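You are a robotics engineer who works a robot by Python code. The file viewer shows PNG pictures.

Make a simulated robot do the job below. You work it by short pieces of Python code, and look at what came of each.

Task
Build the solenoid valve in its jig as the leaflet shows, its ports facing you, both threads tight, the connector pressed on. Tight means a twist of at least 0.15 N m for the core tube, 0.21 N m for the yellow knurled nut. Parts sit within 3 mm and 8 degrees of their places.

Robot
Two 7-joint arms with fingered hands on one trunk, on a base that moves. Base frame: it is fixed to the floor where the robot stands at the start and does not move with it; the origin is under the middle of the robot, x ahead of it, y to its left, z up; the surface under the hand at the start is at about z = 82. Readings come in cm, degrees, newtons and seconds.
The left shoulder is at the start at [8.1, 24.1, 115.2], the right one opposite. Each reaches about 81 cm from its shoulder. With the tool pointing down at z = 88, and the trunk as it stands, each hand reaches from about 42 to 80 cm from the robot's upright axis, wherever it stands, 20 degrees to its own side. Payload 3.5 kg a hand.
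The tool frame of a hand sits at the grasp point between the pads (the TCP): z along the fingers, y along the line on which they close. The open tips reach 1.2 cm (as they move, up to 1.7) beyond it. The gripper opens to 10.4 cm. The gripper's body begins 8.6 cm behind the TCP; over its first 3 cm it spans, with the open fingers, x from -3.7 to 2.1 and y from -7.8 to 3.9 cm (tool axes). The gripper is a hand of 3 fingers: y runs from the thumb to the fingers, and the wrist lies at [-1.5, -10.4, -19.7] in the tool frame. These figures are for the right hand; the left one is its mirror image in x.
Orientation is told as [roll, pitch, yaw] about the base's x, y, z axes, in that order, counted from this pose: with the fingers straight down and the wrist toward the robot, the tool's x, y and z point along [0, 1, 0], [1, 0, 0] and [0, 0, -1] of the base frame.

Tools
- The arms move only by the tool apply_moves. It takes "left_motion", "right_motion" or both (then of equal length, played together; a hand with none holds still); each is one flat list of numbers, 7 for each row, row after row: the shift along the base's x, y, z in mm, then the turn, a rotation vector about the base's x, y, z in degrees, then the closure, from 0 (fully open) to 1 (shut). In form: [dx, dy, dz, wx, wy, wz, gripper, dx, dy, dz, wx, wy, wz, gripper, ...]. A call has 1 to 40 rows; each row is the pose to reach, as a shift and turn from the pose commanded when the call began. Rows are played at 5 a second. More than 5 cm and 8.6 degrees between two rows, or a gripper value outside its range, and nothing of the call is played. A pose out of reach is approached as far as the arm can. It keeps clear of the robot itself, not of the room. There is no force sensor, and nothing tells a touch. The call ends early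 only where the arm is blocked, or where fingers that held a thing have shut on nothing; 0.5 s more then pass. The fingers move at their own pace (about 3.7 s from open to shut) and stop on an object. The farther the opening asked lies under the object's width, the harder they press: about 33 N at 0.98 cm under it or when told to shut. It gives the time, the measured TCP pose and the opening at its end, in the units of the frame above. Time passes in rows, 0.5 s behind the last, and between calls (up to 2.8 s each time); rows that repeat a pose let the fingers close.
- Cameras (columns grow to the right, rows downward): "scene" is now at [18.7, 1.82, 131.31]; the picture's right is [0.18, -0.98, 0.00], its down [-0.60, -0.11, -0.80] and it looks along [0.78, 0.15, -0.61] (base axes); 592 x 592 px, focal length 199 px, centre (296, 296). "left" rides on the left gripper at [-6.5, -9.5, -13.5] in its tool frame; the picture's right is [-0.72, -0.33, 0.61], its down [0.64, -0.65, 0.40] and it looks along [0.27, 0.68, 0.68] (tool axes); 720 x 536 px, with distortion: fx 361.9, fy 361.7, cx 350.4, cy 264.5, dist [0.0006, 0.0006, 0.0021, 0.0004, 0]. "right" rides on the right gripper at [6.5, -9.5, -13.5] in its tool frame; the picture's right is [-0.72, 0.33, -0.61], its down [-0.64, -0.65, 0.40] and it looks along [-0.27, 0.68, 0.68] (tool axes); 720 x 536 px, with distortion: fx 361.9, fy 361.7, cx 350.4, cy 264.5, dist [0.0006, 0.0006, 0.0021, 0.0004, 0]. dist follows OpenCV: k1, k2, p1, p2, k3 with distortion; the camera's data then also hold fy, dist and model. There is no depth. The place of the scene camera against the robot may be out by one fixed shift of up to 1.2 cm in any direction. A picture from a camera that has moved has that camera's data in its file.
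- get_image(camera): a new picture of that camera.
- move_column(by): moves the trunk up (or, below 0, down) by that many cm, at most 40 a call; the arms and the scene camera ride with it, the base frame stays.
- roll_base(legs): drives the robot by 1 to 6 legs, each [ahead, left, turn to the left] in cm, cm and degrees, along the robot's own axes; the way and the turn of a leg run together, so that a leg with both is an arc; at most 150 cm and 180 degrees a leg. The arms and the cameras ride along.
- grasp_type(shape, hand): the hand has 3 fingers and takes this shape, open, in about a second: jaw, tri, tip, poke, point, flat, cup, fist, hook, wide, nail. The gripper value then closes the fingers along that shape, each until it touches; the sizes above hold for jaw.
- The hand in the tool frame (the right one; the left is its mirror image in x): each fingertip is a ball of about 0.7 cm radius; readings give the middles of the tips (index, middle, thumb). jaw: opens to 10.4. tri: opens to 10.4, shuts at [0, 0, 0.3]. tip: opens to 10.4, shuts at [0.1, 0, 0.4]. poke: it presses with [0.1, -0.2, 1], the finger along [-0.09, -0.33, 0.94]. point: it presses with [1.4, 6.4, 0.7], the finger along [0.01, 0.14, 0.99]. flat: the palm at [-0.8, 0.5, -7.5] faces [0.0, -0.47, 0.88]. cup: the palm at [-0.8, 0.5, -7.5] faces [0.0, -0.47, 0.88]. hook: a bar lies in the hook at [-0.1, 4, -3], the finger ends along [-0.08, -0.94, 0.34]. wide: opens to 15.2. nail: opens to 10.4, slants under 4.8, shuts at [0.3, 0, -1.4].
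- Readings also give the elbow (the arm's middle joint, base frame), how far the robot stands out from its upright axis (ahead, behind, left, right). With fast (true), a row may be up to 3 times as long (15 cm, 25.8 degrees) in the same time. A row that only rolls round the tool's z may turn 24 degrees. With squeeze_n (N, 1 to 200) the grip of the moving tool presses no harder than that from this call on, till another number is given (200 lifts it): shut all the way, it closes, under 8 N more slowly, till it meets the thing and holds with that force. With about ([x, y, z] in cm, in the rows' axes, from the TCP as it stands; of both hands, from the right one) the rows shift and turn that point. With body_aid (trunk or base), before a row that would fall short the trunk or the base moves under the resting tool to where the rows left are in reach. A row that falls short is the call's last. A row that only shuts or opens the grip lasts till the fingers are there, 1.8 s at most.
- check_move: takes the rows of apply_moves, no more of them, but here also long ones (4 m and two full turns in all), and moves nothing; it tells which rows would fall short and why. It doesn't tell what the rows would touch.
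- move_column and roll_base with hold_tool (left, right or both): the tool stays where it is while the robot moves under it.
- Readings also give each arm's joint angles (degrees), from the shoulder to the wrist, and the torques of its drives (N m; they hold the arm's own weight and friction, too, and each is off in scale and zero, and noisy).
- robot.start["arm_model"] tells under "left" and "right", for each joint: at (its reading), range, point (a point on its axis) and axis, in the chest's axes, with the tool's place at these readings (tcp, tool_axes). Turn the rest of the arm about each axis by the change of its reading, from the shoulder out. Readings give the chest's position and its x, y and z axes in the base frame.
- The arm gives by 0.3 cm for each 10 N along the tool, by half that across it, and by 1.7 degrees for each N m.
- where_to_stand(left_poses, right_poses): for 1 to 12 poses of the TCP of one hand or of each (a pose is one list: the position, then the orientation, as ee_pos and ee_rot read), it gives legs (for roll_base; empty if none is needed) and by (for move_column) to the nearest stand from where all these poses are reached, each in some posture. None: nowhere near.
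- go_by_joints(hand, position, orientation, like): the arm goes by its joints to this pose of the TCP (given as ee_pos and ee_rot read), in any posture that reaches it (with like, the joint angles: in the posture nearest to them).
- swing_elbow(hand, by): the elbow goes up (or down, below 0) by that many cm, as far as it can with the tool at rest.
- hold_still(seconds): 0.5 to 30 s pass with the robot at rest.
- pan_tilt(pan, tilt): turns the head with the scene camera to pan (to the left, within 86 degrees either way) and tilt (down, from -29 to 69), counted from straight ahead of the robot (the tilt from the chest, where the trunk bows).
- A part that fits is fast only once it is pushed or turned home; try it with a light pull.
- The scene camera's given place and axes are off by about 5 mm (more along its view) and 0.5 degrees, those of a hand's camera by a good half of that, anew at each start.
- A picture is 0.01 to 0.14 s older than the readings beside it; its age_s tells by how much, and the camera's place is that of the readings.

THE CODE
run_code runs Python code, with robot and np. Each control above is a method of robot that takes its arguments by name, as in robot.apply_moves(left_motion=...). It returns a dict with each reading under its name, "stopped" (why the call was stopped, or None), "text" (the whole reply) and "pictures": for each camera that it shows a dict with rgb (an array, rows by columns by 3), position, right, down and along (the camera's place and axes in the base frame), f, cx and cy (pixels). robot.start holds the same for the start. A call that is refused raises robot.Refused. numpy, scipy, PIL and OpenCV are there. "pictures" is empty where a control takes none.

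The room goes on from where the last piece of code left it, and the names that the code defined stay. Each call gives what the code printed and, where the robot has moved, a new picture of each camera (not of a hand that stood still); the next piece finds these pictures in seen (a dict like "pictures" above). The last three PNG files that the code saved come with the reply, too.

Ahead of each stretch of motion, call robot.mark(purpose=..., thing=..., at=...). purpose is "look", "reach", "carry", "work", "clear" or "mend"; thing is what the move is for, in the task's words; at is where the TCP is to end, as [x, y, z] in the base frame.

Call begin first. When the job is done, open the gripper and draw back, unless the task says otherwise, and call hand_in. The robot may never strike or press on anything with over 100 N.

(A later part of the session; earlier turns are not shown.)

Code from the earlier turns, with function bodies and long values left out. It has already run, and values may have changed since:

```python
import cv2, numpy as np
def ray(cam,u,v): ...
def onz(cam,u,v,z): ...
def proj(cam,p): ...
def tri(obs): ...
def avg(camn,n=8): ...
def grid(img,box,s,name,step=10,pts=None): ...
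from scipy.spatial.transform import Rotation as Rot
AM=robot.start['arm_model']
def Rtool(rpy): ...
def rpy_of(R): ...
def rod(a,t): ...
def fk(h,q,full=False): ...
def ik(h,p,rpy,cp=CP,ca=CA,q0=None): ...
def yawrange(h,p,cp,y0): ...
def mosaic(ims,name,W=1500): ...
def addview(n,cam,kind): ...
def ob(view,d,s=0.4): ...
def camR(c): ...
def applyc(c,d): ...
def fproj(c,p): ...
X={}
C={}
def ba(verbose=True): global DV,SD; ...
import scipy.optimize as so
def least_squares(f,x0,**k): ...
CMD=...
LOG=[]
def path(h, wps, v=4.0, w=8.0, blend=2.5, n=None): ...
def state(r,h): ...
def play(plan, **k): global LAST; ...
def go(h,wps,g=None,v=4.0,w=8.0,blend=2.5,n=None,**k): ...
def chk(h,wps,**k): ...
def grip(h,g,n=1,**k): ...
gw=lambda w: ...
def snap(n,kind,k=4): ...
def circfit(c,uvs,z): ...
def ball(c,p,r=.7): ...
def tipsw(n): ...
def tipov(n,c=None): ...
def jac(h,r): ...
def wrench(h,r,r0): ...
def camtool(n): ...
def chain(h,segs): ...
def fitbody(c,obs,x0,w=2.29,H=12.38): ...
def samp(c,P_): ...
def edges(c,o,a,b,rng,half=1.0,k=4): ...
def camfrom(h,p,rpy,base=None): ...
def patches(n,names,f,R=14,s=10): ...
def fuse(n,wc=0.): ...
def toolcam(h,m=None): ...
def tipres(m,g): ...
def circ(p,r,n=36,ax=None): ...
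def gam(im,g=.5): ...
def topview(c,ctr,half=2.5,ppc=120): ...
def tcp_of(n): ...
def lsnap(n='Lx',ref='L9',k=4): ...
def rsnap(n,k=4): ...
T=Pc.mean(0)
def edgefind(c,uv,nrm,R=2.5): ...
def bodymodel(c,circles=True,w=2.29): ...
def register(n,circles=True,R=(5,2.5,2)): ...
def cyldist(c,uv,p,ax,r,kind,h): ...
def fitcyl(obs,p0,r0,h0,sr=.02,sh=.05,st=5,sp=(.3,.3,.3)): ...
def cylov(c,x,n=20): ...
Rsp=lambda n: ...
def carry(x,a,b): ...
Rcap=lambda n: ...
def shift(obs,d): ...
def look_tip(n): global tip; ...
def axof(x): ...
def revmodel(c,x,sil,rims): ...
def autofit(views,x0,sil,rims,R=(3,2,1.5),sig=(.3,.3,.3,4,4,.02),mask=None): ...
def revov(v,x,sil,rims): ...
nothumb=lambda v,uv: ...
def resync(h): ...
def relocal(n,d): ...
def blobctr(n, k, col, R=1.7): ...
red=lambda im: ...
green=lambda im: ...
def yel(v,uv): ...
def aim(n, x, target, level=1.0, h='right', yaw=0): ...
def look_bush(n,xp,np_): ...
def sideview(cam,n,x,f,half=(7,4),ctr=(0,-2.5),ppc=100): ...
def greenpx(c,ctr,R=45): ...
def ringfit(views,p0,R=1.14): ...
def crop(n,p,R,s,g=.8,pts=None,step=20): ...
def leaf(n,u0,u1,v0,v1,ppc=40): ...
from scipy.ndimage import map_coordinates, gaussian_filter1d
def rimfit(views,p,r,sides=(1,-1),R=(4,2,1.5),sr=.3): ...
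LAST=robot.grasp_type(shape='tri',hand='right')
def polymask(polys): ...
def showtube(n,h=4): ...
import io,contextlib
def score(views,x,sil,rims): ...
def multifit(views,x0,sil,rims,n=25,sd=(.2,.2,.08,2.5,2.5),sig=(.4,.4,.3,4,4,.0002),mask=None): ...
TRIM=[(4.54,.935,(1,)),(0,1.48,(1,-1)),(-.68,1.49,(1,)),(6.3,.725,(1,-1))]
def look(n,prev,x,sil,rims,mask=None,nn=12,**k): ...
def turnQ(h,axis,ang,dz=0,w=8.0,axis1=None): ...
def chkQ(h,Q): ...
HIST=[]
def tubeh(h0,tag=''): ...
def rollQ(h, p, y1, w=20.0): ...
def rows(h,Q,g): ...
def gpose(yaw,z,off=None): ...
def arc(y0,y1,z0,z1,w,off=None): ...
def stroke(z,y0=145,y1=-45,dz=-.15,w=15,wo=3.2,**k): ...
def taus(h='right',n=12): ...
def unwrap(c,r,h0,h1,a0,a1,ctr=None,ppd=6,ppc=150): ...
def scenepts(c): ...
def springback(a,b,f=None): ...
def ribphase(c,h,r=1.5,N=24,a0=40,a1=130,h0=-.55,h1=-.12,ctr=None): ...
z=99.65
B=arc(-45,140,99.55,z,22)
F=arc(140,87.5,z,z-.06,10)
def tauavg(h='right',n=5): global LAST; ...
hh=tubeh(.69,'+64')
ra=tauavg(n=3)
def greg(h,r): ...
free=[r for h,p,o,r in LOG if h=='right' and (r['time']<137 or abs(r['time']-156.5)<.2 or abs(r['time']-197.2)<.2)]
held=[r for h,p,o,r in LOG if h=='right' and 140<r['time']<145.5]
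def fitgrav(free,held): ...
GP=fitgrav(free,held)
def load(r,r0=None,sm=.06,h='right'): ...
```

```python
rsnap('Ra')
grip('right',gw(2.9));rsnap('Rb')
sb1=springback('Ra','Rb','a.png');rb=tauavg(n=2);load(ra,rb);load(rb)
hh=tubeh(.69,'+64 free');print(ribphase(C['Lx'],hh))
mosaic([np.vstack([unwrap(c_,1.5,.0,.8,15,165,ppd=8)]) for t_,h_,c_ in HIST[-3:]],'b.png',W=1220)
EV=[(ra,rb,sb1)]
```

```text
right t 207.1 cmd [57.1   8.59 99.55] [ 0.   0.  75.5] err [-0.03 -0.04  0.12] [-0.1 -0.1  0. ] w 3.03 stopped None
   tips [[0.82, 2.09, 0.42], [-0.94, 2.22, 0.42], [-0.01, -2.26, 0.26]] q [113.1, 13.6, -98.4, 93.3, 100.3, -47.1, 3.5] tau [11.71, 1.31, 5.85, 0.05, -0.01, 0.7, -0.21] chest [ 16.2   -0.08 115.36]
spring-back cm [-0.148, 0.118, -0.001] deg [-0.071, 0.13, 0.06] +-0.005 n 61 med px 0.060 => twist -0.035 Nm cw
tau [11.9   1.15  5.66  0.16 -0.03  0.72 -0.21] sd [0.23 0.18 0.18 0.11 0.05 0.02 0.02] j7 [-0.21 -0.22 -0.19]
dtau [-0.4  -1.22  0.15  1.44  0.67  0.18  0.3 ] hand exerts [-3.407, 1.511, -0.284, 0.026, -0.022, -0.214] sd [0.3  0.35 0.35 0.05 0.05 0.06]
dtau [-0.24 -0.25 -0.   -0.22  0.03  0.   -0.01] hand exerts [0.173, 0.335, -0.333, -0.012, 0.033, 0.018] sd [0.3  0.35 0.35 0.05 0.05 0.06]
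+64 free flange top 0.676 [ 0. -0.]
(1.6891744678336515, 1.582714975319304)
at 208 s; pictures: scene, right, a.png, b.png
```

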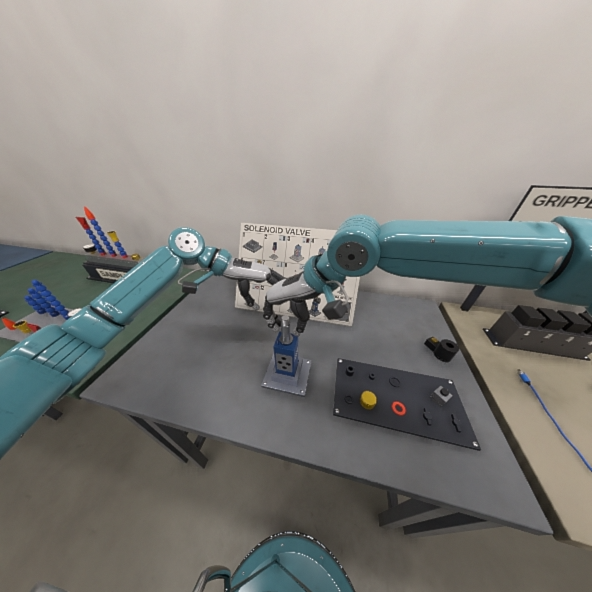

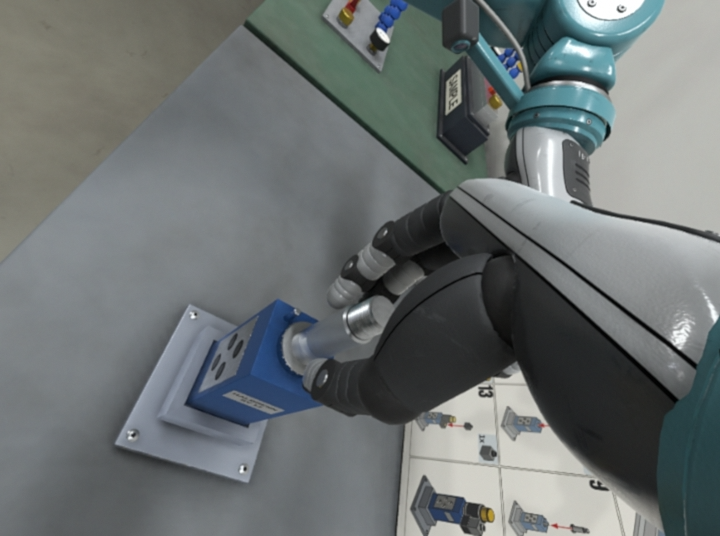

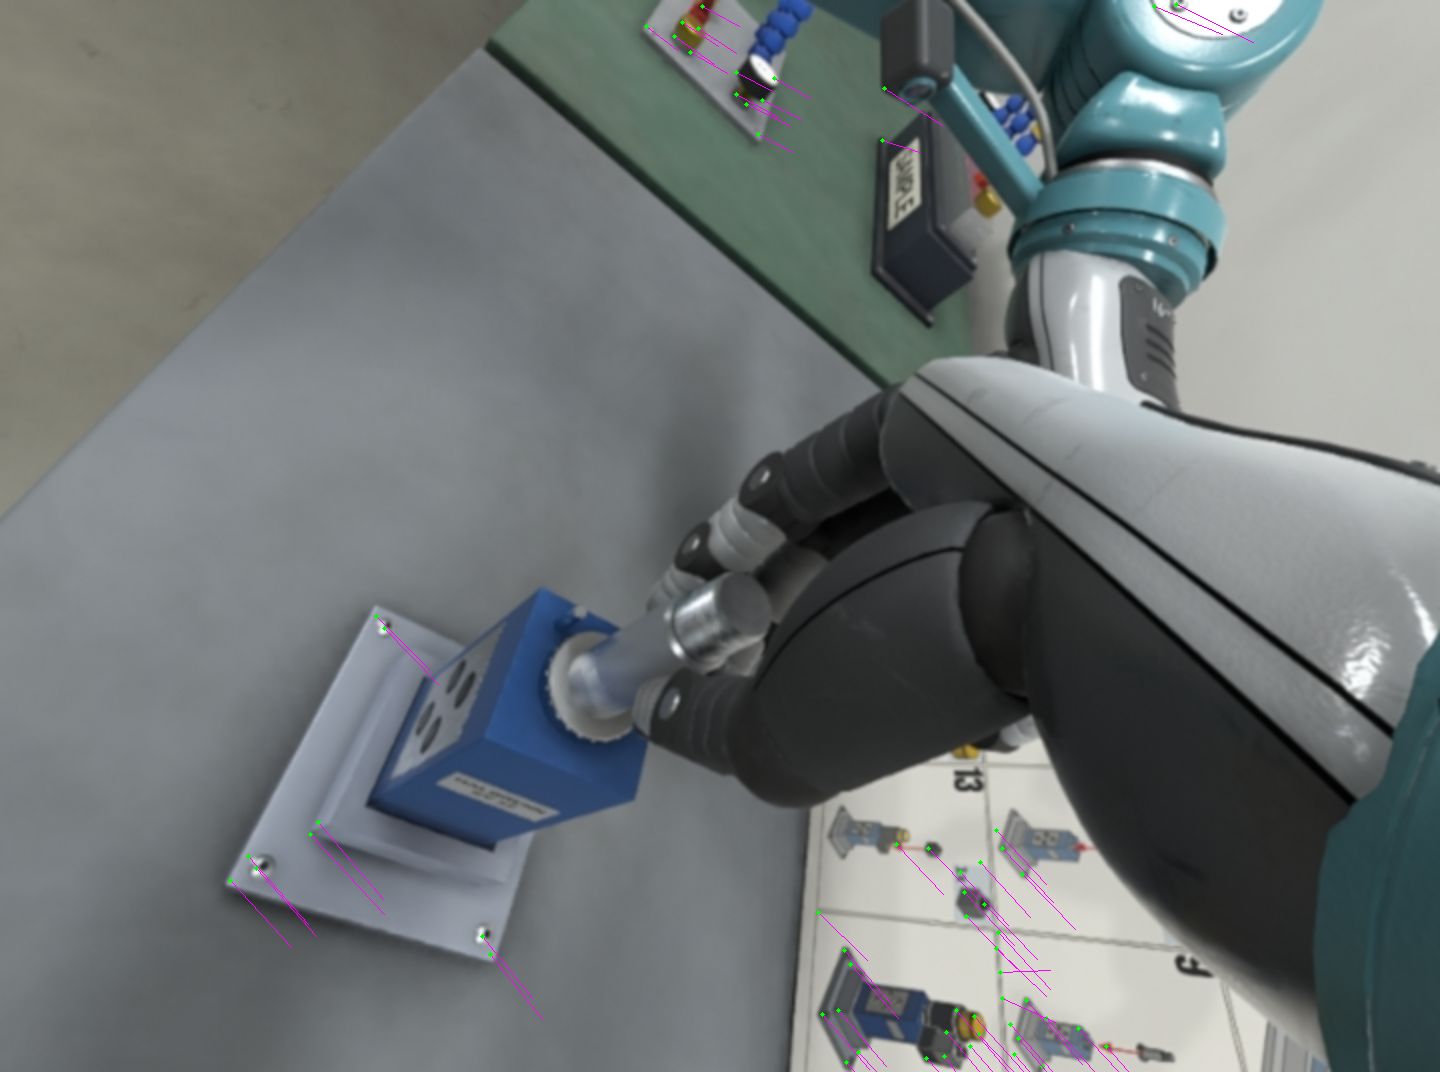

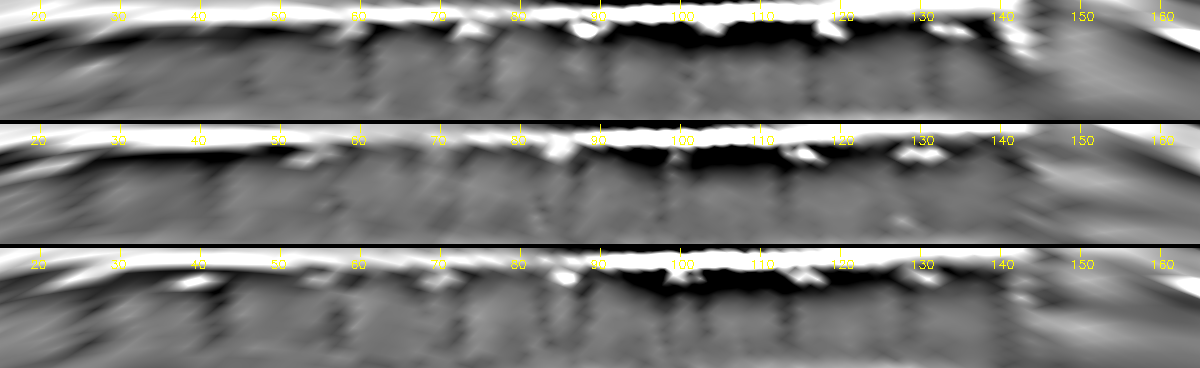

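```python
def bodycam(c,e):
    # camera as seen from a body that is shifted by e[:3] (at its top) and turned by e[3:]
    D=Rot.from_rotvec(np.radians(e[3:6])).inv();o=dict(c);o['position']=T+D.apply(c['position']-T-e[:3])
    for k in('right','down','along'): o[k]=D.apply(c[k])
    return o
def bodyfit(c0,R=(6,4,2.5,1.5),e0=None):
    e=np.zeros(6) if e0 is None else np.array(e0,float);Pp,Tg=bodymodel(c0,False);k=Pp[:,2]>T[2]-7.5;Pp,Tg=Pp[k],Tg[k]
    for R_ in R:
        c=bodycam(c0,e);uv=fproj(c,Pp);t=fproj(c,Pp+.01*Tg)-uv;t/=np.linalg.norm(t,axis=1)[:,None];nr=t[:,::-1]*[1,-1]
        s,g,A,B_=edgefind(c,uv,nr,R_);blue=lambda A:(A[:,2]>A[:,0]*1.3)&(A[:,2]>A[:,1]*1.12)
        ok=(g>3)&(blue(A)|blue(B_));tgt=uv+nr*s[:,None]
        f=lambda e:np.r_[((fproj(bodycam(c0,e),Pp[ok])-tgt[ok])*nr[ok]).sum(1)/.4,e/[.4,.4,.1,2,2,3]]
        o=so.least_squares(f,e,loss='cauchy',f_scale=max(1,R_-1.5));e=o.x
    r=o.fun[:-6]*.4;return e,bodycam(c0,e),(int(ok.sum()),int((abs(r)<.6).sum()))
for t_,h_,c_ in HIST:
    e,cb,q=bodyfit({**C['L9'],'rgb':c_['rgb']});C['Lb']=cb
    with contextlib.redirect_stdout(io.StringIO()): x=multifit(['Lb'],np.r_[T+[0,0,h_],0,0,0],[],TRIM[:2]+TRIM[3:],n=4,sd=(0,0,.05,0,0),sig=(.0003,.0003,.3,.003,.003,.0002))
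    print(t_,e,q,'h %.3f'%(x[2]-T[2]),np.round(ribphase(cb,h_),2))
```

```text
190 [ 0.02 -0.02  0.01 -0.2  -0.09 -0.03] (101, 86) h 1.124 [2.68 0.23]
190 free [ 0.02  0.02  0.04 -0.16 -0.   -0.27] (100, 94) h 1.117 [1.52 0.51]
380 [ 0.08 -0.01  0.01 -0.19  0.29 -0.53] (100, 91) h 1.045 [8.25 0.19]
570 [-0.01 -0.01  0.02 -0.14 -0.06 -0.47] (102, 91) h 0.964 [0.47 1.49]
760 [-0.   -0.03  0.04 -0.29 -0.1  -0.69] (99, 88) h 0.875 [4.98 1.3 ]
950 [-0.   -0.01  0.03 -0.22 -0.12 -0.52] (102, 93) h 0.814 [14.97  1.09]
1140 [-0.03 -0.1   0.06  0.04 -0.12 -1.63] (100, 90) h 0.732 [9.48 0.62]
1140 free [-0.01  0.    0.02 -0.1  -0.04 -1.6 ] (103, 93) h 0.742 [12.22  1.32]
+52 [-0.04  0.01  0.04 -0.34 -0.13 -1.53] (104, 99) h 0.654 [5.49 0.98]
+64 [-0.23  0.09  0.08 -0.58 -1.09 -1.15] (100, 92) h 0.659 [0.02 0.98]
+64 free [ 0.03  0.09  0.07 -0.7  -0.13 -0.58] (101, 96) h 0.669 [1.56 1.58]
at 208 s; pictures: none, as the robot has not moved
```

```python
def ribs(tag,h=.67):
    lsnap();e,cb,q=bodyfit(C['Lx']);C['Lb']=cb;HIST.append((tag,h,cb));print(tag,'body',e,q,'rib',np.round(ribphase(cb,h),2))
F=arc(75.5,48,99.55,99.42,8)
play({'right':(np.vstack([gpose(75.5,99.55),F]),1.0)},squeeze_n=24)
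ribs('t2 27');ra=tauavg(n=2);load(ra)
mosaic([np.vstack([unwrap(c_,1.5,.0,.8,15,165,ppd=8)]) for t_,h_,c_ in HIST[-3:]],'b.png',W=1220)
```

```text
right t 210.8 cmd [57.02  8.64 99.42] [ 0.  0. 48.] err [-0.02  0.16  0.17] [ 0.2 -0.4  0.1] w 0.81 stopped None
   tips [[1.06, 0.95, 0.39], [-0.57, 1.38, 0.39], [-0.4, -1.17, 0.2]] q [122.1, 10.7, -106.4, 102.2, 79.5, -47.3, 52.8] tau [11.03, 1.56, 4.17, -0.18, -0.14, -0.38, -0.19] chest [ 16.23  -0.06 115.33]
t2 27 body [ 0.03  0.09  0.1  -0.58  0.05 -0.93] (101, 98) rib [1.39 0.76]
tau [11.05  2.44  3.86 -0.42 -0.27 -0.39 -0.16] sd [0.22 0.8  0.34 0.27 0.18 0.12 0.05] j7 [-0.19 -0.19 -0.11]
dtau [-0.49  0.34 -1.37 -0.17  0.   -0.93  0.03] hand exerts [0.312, -2.661, -1.598, -0.093, -0.066, -0.253] sd [0.33 0.39 0.4  0.05 0.05 0.05]
at 212 s; pictures: scene, right, b.png
```

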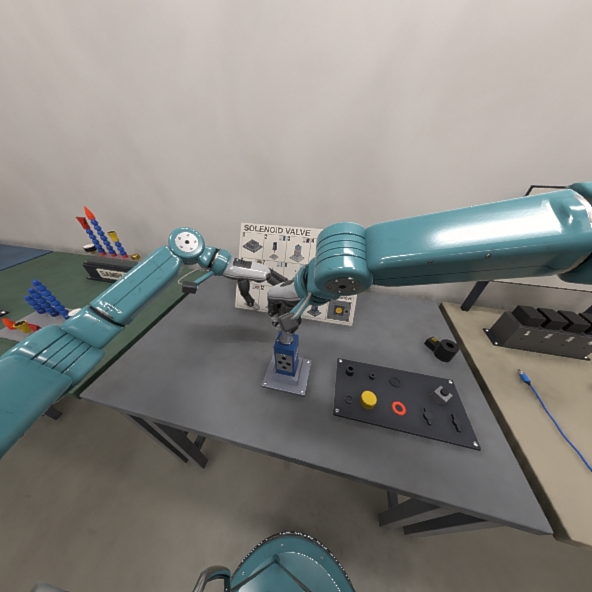

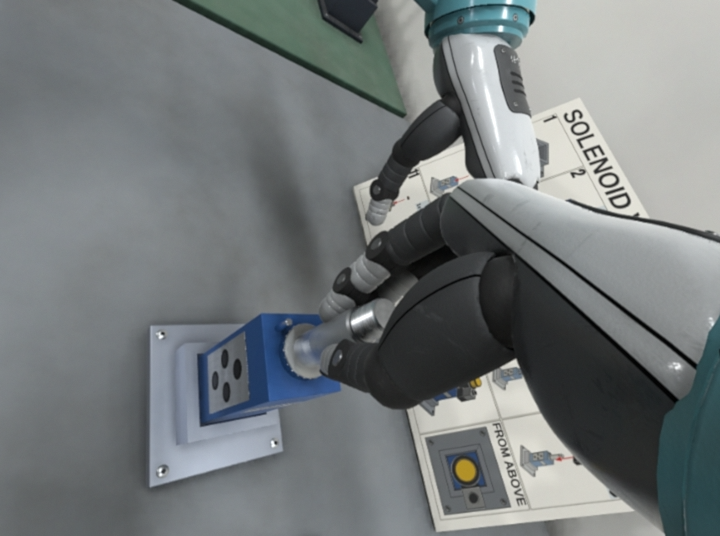

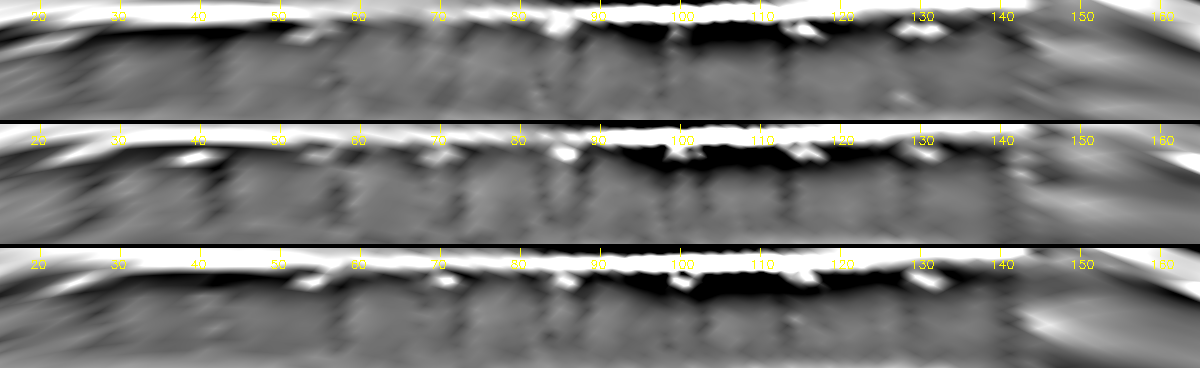

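```python
play({'right':(np.array([gpose(42,99.42),gpose(36,99.42)]),None)})
ribs('t2 39');load(LAST);ra=tauavg(n=2);load(ra);state(LAST,'right')
mosaic([np.vstack([unwrap(c_,1.5,.0,.8,15,165,ppd=8)]) for t_,h_,c_ in HIST[-3:]],'b.png',W=1220)
```

```text
right t 212.8 cmd [56.99  8.67 99.42] [ 0.  0. 36.] err [-0.21  0.31  0.17] [ 0.  -0.3  0.7] w 0.9 stopped None
   tips [[0.88, 0.99, 0.48], [-1.03, 1.26, 0.44], [-0.33, -1.14, 0.21]] q [124.4, 7.7, -107.6, 103.6, 74.9, -52.9, 69.6] tau [11.48, 3.93, 3.18, -1.68, -0.62, -1.1, -0.05] chest [ 16.14  -0.   115.53]
t2 39 body [ 0.05  0.05  0.1  -0.59  0.09 -1.83] (101, 100) rib [9.11 0.89]
dtau [ 0.16  1.52 -1.83 -1.29 -0.27 -1.5   0.15] hand exerts [2.606, -3.952, -0.775, -0.113, -0.099, -0.512] sd [0.33 0.39 0.41 0.06 0.05 0.05]
tau [11.25  3.14  3.63 -0.75 -0.27 -0.82 -0.13] sd [0.22 1.03 0.88 1.37 0.52 0.57 0.08] j7 [-0.05 -0.2  -0.15]
dtau [-0.09  0.71 -1.36 -0.35  0.08 -1.21  0.06] hand exerts [0.167, -3.919, -0.388, -0.115, -0.086, -0.369] sd [0.33 0.38 0.41 0.06 0.05 0.05]
right t 213.9 cmd [56.99  8.67 99.42] [ 0.  0. 36.] err [0.17 0.15 0.05] [-0.4 -0.2 -0.1] w 0.58 stopped None
   tips [[0.82, 0.7, 0.39], [-1.04, 0.77, 0.26], [1.4, 0.08, -0.33]] q [124.5, 7.4, -107.8, 103.2, 74.6, -53.3, 70.2] tau [11.22, 1.97, 4.65, 0.82, 0.33, -0.16, -0.15] chest [ 16.2   0.1 115.4]
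at 214 s; pictures: scene, right, b.png
```

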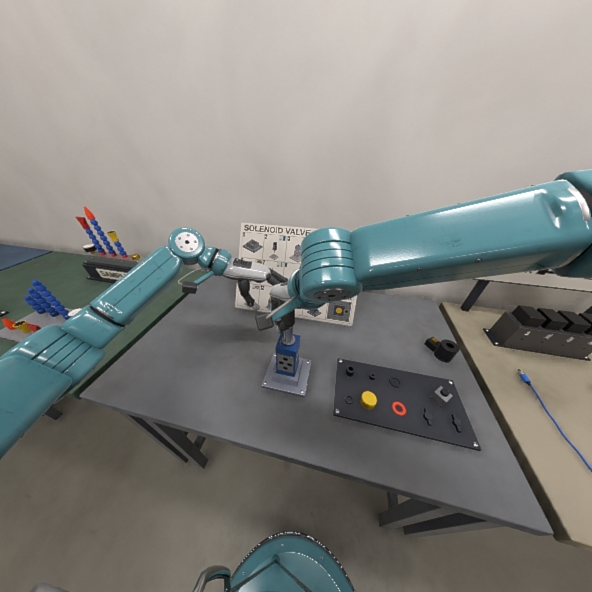

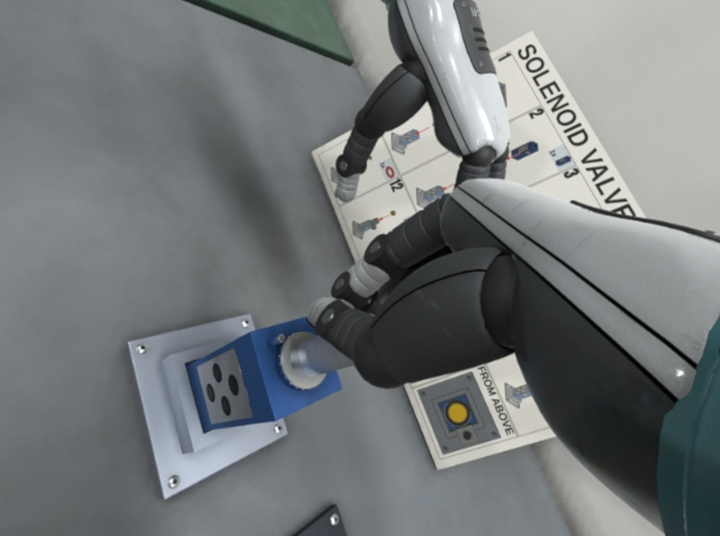

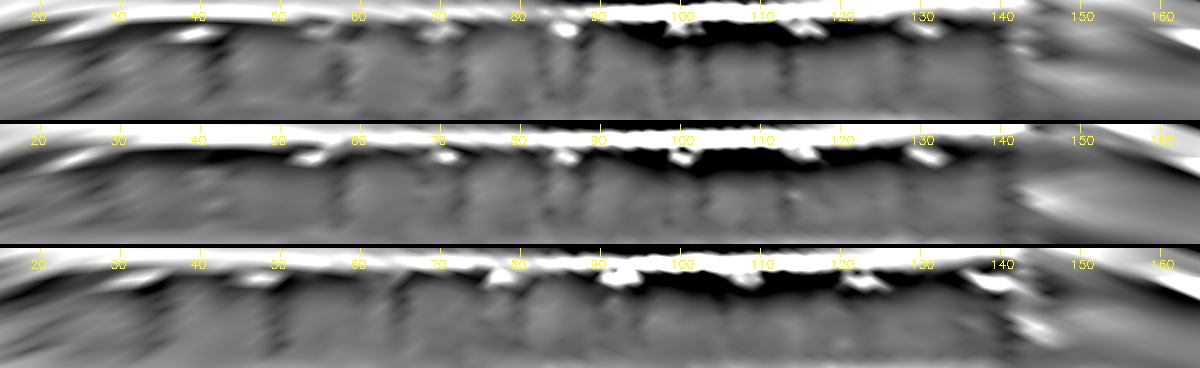

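```python
ribs('slid');im1=C['Lx']['rgb'].copy();load(LAST)
robot.mark(purpose='clear',thing='core tube',at=(CMD['right']['p']+[0,0,5]).tolist())
grip('right',gw(3.6));ribs('free');load(LAST)
mosaic([grid(gam(i,.7),(400,0,720,380),2.4,None,50) for i in (im1,C['Lx']['rgb'])],'a.png',W=1600)
mosaic([np.vstack([unwrap(c_,1.5,.0,.8,15,165,ppd=8)]) for t_,h_,c_ in HIST[-4:]],'b.png',W=1220)
```

```text
slid body [-0.16 -0.42  0.2   1.78 -0.44 -0.81] (103, 98) rib [9.53 1.6 ]
dtau [-0.12 -0.46 -0.35  1.22  0.68 -0.55  0.05] hand exerts [-4.108, -3.36, 0.875, -0.069, -0.048, -0.205] sd [0.33 0.38 0.41 0.06 0.05 0.05]
right t 215.1 cmd [56.99  8.67 99.42] [ 0.  0. 36.] err [-0.    0.08  0.09] [-0.1 -0.1 -0.1] w 3.61 stopped None
   tips [[0.92, 2.29, 0.43], [-0.87, 2.51, 0.4], [-0.1, -2.69, 0.27]] q [124.5, 7.5, -107.7, 103.5, 74.8, -53.4, 70.2] tau [10.87, 2.45, 5.23, -0.75, -0.43, 0.45, -0.19] chest [ 15.99   0.05 115.44]
free body [-0.02  0.11  0.09 -0.57  0.02 -0.79] (100, 99) rib [9.36 1.06]
dtau [-0.45  0.03  0.23 -0.35 -0.08  0.06  0.01] hand exerts [0.749, 0.763, -0.401, -0.006, 0.023, -0.002] sd [0.33 0.38 0.41 0.06 0.05 0.05]
at 215 s; pictures: scene, right, a.png, b.png
```

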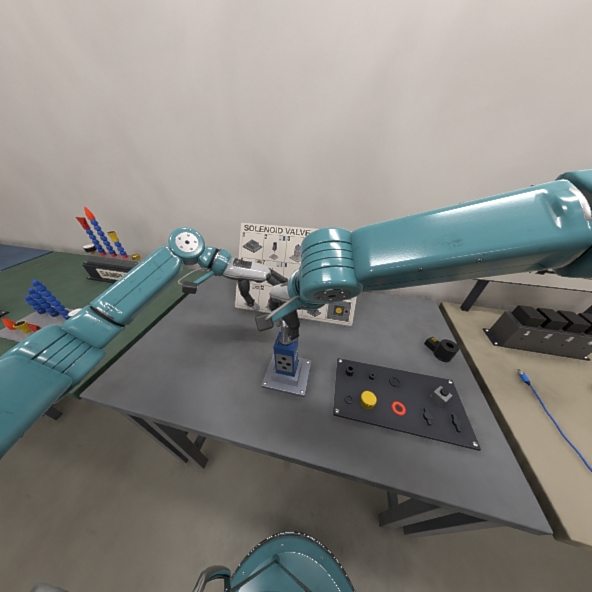

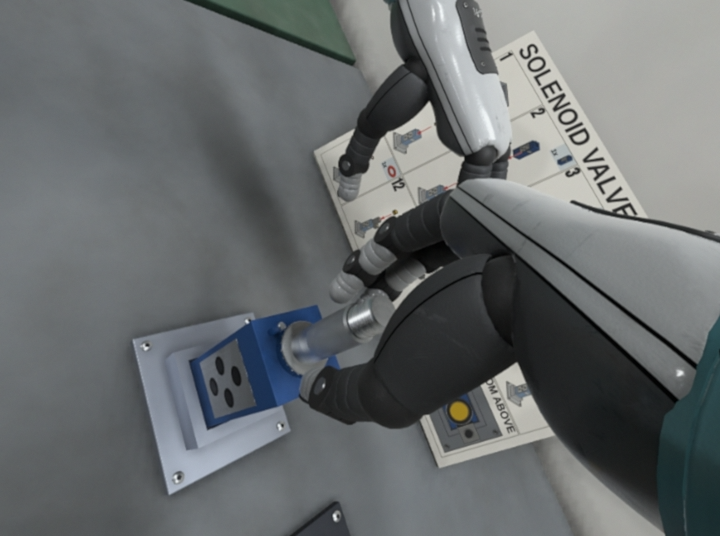

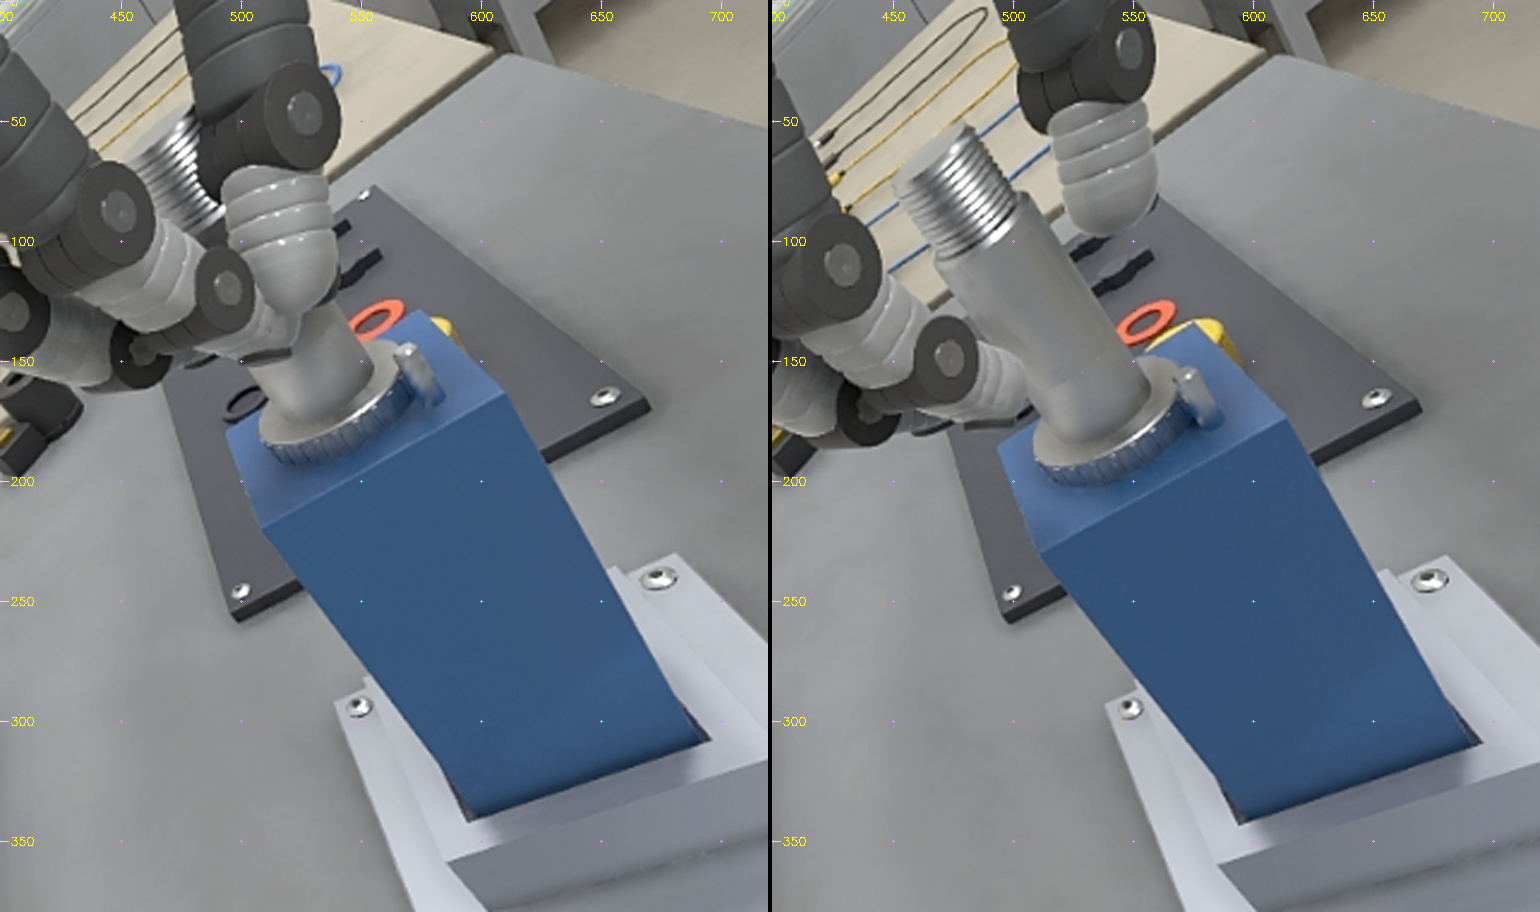

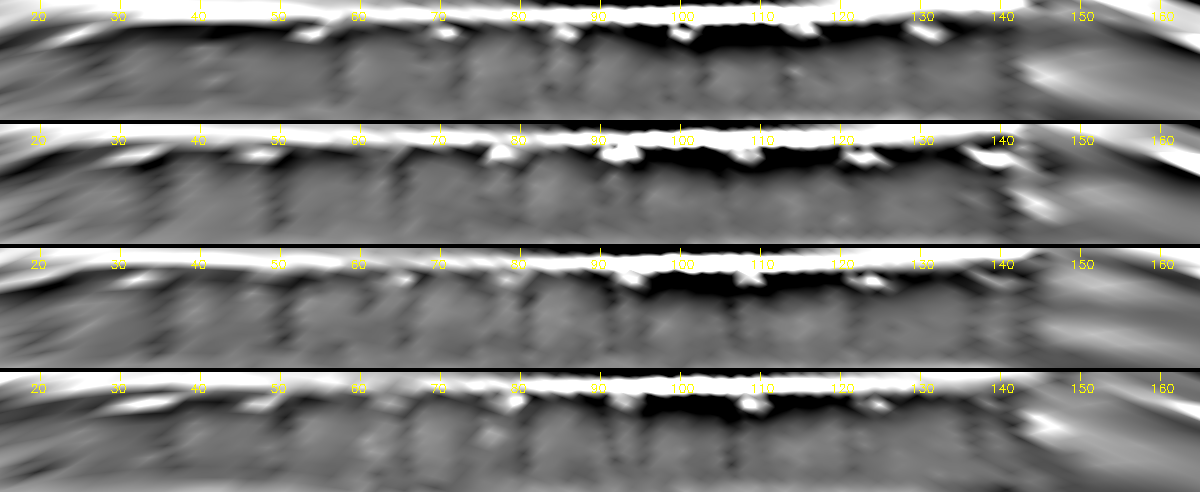

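```python
def wristMz(r,r0,h='right',zc=0.3):
    d=np.array(r[h+'_joint torques'])-np.array(r0[h+'_joint torques']);Jt=jac(h,r).T
    Bm=np.eye(6);off=np.array([0,0,-zc/100]);Bm[3:,:3]=np.array([np.cross(off,e) for e in np.eye(3)]).T;Jt=Jt@Bm
    for sg,sm in ((np.array([.6,.6,.5,.5,.05,.05,.05]),.01),(np.array([.3,.3,.3,.3,.07,.07,.06]),.1)):
        A=np.vstack([Jt/sg[:,None],np.eye(6)[3:5]/sm]);w=np.linalg.lstsq(A,np.r_[d/sg,0,0],rcond=None)[0];print('  ',np.round(w,2),'sdMz %.2f'%np.sqrt(np.linalg.inv(A.T@A)[5,5]),'res',np.round(d-Jt@w,2))
rf=LOG[-1][3];print(np.round(jac('right',rf).T,3).tolist())
print(LOG[-2][3]['time']);wristMz(LOG[-2][3],rf)
print('slid');wristMz({**rf,'right_joint torques':[11.22,1.97,4.65,.82,.33,-.16,-.15]},rf)
print('first');wristMz(EV[0][0],EV[0][1]);wristMz([r for h,p,o,r in LOG if abs(r['time']-204)<.2][0],EV[0][1])
```

```text
[[0.157, -0.0, 0.388, -0.001, -1.0, 0.0], [0.298, -0.288, 0.136, 0.416, -0.0, -0.909], [-0.115, 0.302, 0.346, 0.901, -0.132, 0.413], [-0.383, -0.002, -0.156, -0.36, 0.302, 0.883], [-0.164, -0.019, -0.071, 0.024, 0.949, -0.315], [-0.075, 0.202, 0.046, 0.805, 0.168, 0.568], [-0.011, 0.036, 0.009, 0.49, 0.351, -0.798]]
212.8
   [ 2.62 -5.21 -0.33 -0.   -0.   -0.45] sdMz 0.06 res [ 0.32 -1.16  0.13  0.41 -0.02 -0.02  0.01]
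   [ 1.8  -4.53 -0.34 -0.12 -0.12 -0.52] sdMz 0.08 res [ 0.34 -0.73 -0.05  0.15 -0.05 -0.06  0.02]
slid
   [-4.38 -4.41  1.4  -0.   -0.   -0.17] sdMz 0.06 res [ 0.5  -0.78 -0.15  0.24 -0.01 -0.01  0.01]
   [-4.91 -4.06  1.53 -0.08 -0.08 -0.21] sdMz 0.08 res [ 0.46 -0.55 -0.29  0.09 -0.02 -0.02  0.02]
first
   [-3.2   1.69 -0.24  0.   -0.   -0.2 ] sdMz 0.06 res [ 0.2   0.2  -0.22  0.27 -0.    0.    0.  ]
   [-3.33  1.42 -0.11  0.02 -0.02 -0.21] sdMz 0.09 res [ 0.15  0.13 -0.24  0.26 -0.    0.02  0.  ]
   [-2.82  1.64 -0.41  0.   -0.   -0.33] sdMz 0.06 res [ 0.25  0.29 -0.3   0.34 -0.    0.01  0.  ]
   [-2.96  1.27 -0.25  0.03 -0.02 -0.33] sdMz 0.09 res [ 0.2   0.18 -0.32  0.33 -0.    0.03  0.  ]
at 215 s; pictures: none, as the robot has not moved
```

```python
pcoil=np.array([70.6,-33.55,86.2])
res=[]
for n in C:
    c=C[n];q=pcoil-c['position']
    if 'rgb' not in c or q@c['along']<=0: continue
    uv=fproj(c,pcoil)[0]
    if 0<uv[0]<720 and 0<uv[1]<536: res.append((round(np.linalg.norm(q),1),n,uv.astype(int).tolist()))
print(sorted(res))
p0=CMD['right']['p']
for y,pt in ((80,0),(95,0),(110,0),(124,0)):
    print(y,end=' ');chkQ('right',path('right',[(p0+[0,0,6],None),([66,-25,100],[0,0,y-15]),(pcoil+[0,0,5],[0,pt,y]),(pcoil,None)],v=8,w=10))
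cs=HIST[1][2]
mosaic([crop('R57',pcoil+[1,1,-2],80,4),crop('R53' if 'R53' in C else 'R54',pcoil+[1,1,-2],80,4) if 0 else crop('R54',pcoil+[1,1,-2],80,4),grid(gam(HIST[0][2]['rgb'],.6),(385,140,445,205),9,None,20),crop('S1',pcoil+[1,1,-2],28,10,g=.6)],'a.png')
```

```text
[(29.6, 'R37', [532, 245]), (29.6, 'R38', [531, 246]), (30.0, 'R39', [514, 251]), (30.1, 'R33', [509, 262]), (30.1, 'R34', [509, 263]), (30.5, 'R35', [496, 268]), (30.6, 'R32', [493, 270]), (31.0, 'R36', [495, 262]), (31.9, 'R55', [629, 456]), (32.0, 'R56', [628, 455]), (32.4, 'R54', [605, 456]), (32.7, 'R4', [491, 217]), (32.7, 'R5', [491, 217]), (32.8, 'R57', [580, 459]), (33.4, 'R3', [474, 227]), (34.6, 'R2', [454, 240]), (35.2, 'R49', [610, 429]), (35.2, 'R50', [609, 429]), (35.6, 'R48', [586, 431]), (41.8, 'R27', [565, 481]), (42.4, 'R26', [550, 479]), (48.7, 'R1', [327, 427]), (52.9, 'R0', [353, 360]), (58.6, 'R24', [588, 480]), (58.8, 'R23', [588, 476]), (59.2, 'L7', [220, 194]), (59.3, 'L8', [221, 195]), (59.9, 'R22', [559, 481]), (60.1, 'L6', [234, 202]), (60.1, 'R25', [559, 484]), (62.2, 'R78', [465, 241]), (62.3, 'R77', [467, 239]), (62.9, 'R75', [435, 233]), (64.6, 'Lb', [410, 154]), (64.7, 'L9', [409, 159]), (64.7, 'Lx', [409, 159]), (70.3, 'S1', [448, 346]), (70.4, 'Sx', [447, 346]), (70.5, 'S6', [447, 345]), (76.7, 'S0', [435, 321])]
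80 every row is in reach
95 right hand would fall short: row 8, 9 (row 8: the arm is stretched; short by 0.5 cm and 0.0 degrees; the last pose is in reach with the trunk moved by -15.0 cm; with body_aid the robot looks for a place from which the rows are in reach)
110 right hand would fall short: row 10, 11 (row 10: the arm is stretched; short by 3.9 cm and 3.0 degrees; the last pose is in reach with the trunk moved by -20.0 cm; with body_aid the robot looks for a place from which the rows are in reach)
124 right hand would fall short: row 10, 11, 12 (row 10: the arm is stretched; short by 1.1 cm and 1.0 degrees; the last pose is in reach with the trunk moved by -10.0 cm; with body_aid the robot looks for a place from which the rows are in reach)
at 215 s; pictures: scene, a.png
```

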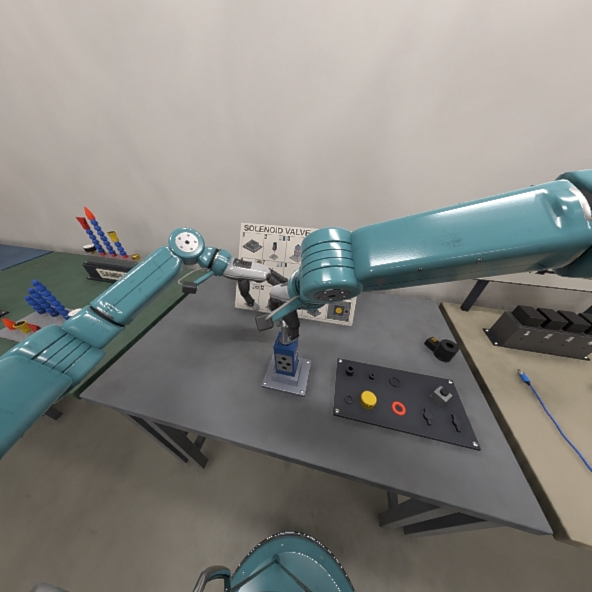

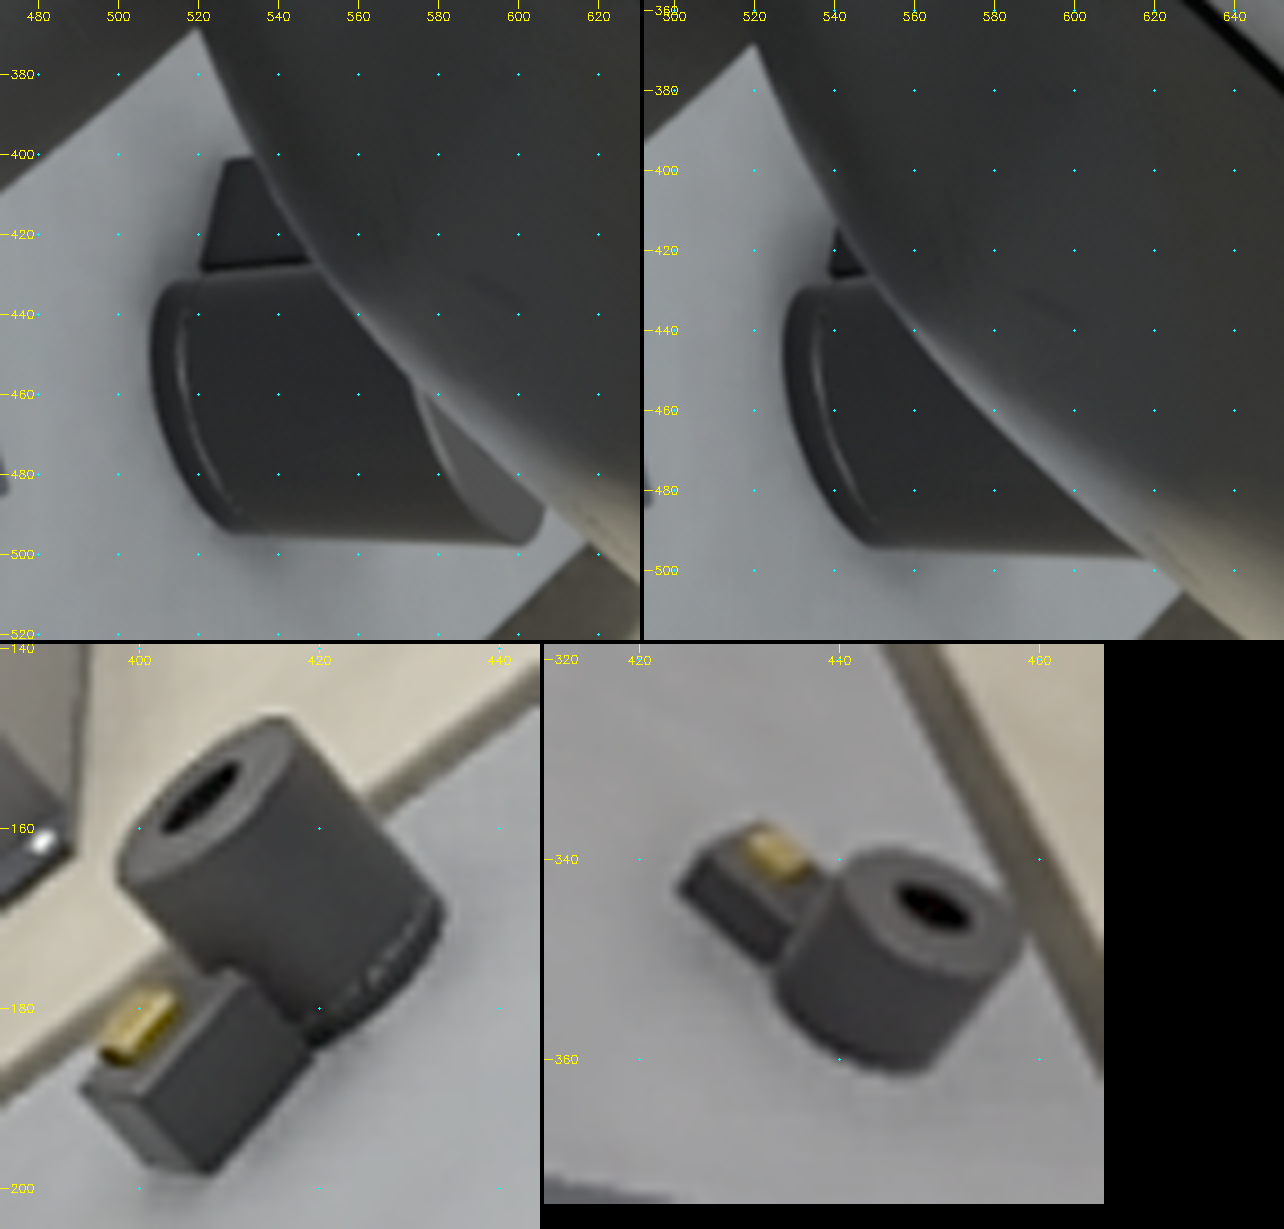

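```python
YC=85
pg=pcoil-Rtool([0,0,YC])@np.array([0,0.1,0]);ph=pg+[0,0,3.0]
robot.mark(purpose='reach',thing='coil',at=pg.tolist())
p0=CMD['right']['p']
Q=path('right',[(p0+[0.1,0,7.5],38),([64,-14,103],62),(ph+[0,0,3.5],YC-2),(ph,YC)],v=3.5,blend=2.2)
if chkQ('right',np.vstack([Q,np.r_[pg,0,0,YC]])):
    play({'right':(Q,gw(6.0))})
    c=rsnap('R80');lsnap()
    mosaic([crop('R80',pcoil+[.7,.5,-1.5],90,7,g=.6,pts=fproj(c,circ(X['coil'],2.1)))],'a.png')
```

```text
every row is in reach
right t 219.1 cmd [ 70.59 -33.65  89.2 ] [ 0.  0. 85.] err [-0.05  0.05  0.16] [-0.3 -0.1  0.3] w 5.9 stopped None
   tips [[0.85, 3.72, 0.42], [-0.96, 3.72, 0.39], [0.02, -3.84, 0.31]] q [93.1, 37.5, -90.1, 35.2, 127.8, -82.9, -92.4] tau [13.76, 1.79, 3.43, 1.52, 0.42, 0.11, -0.11] chest [ 16.08   0.05 115.47]
at 219 s; pictures: scene, right, a.png
```

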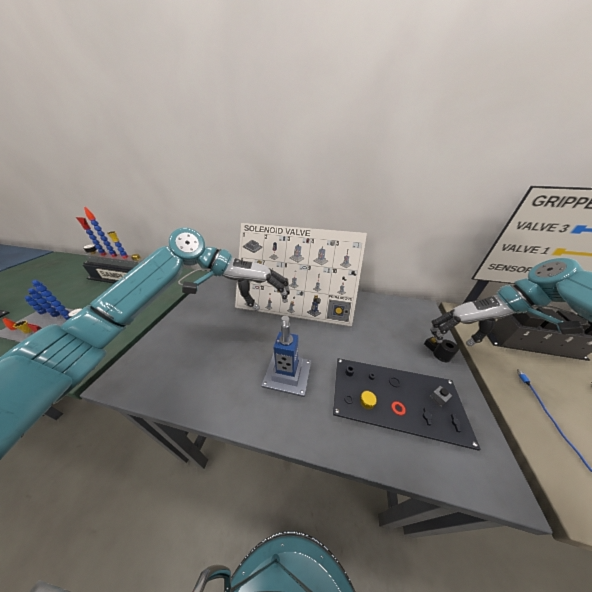

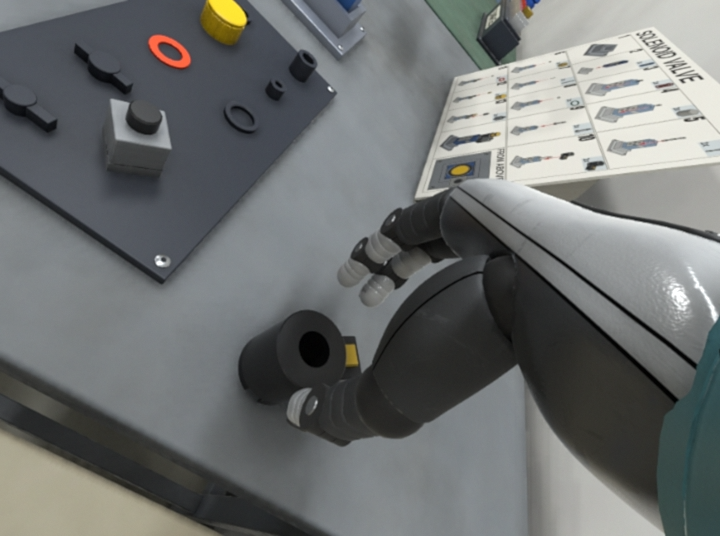

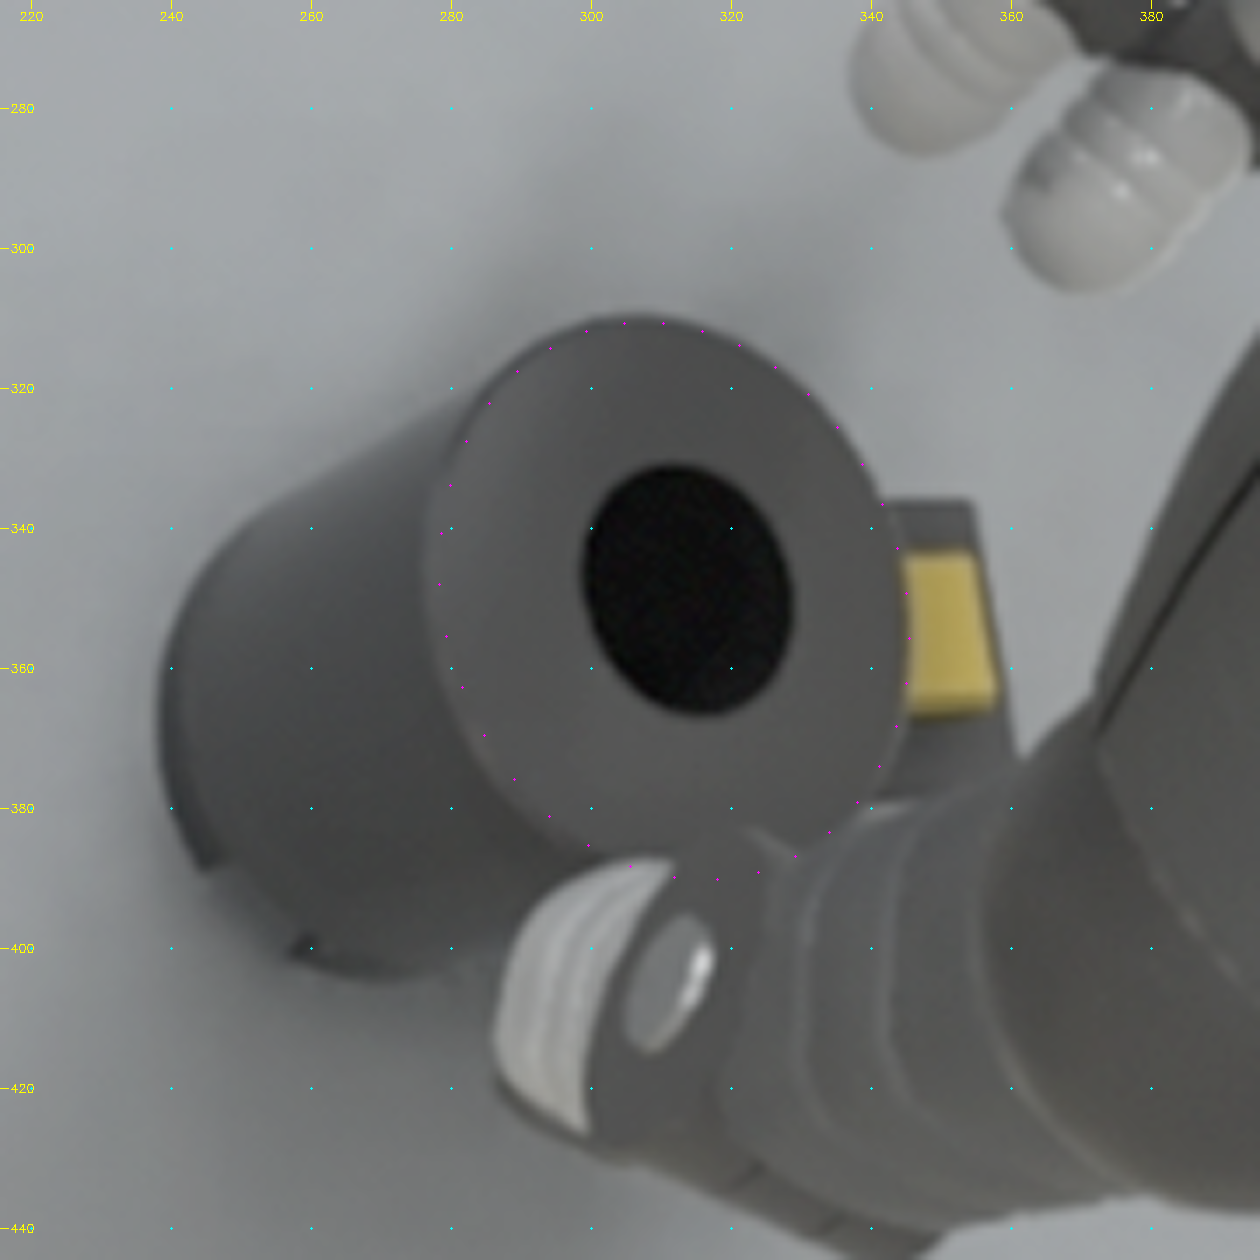

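```python
patches('R80',['trayFR','trayFL','jigFR','sBR','sBL','tcFL','washer'],'b.png')
c=C['R80']
mosaic([crop('R80',X['conn']-[0,0,2],55,8,g=.6,step=10)],'a.png')
```

```text
at 219 s; pictures: b.png, a.png
```

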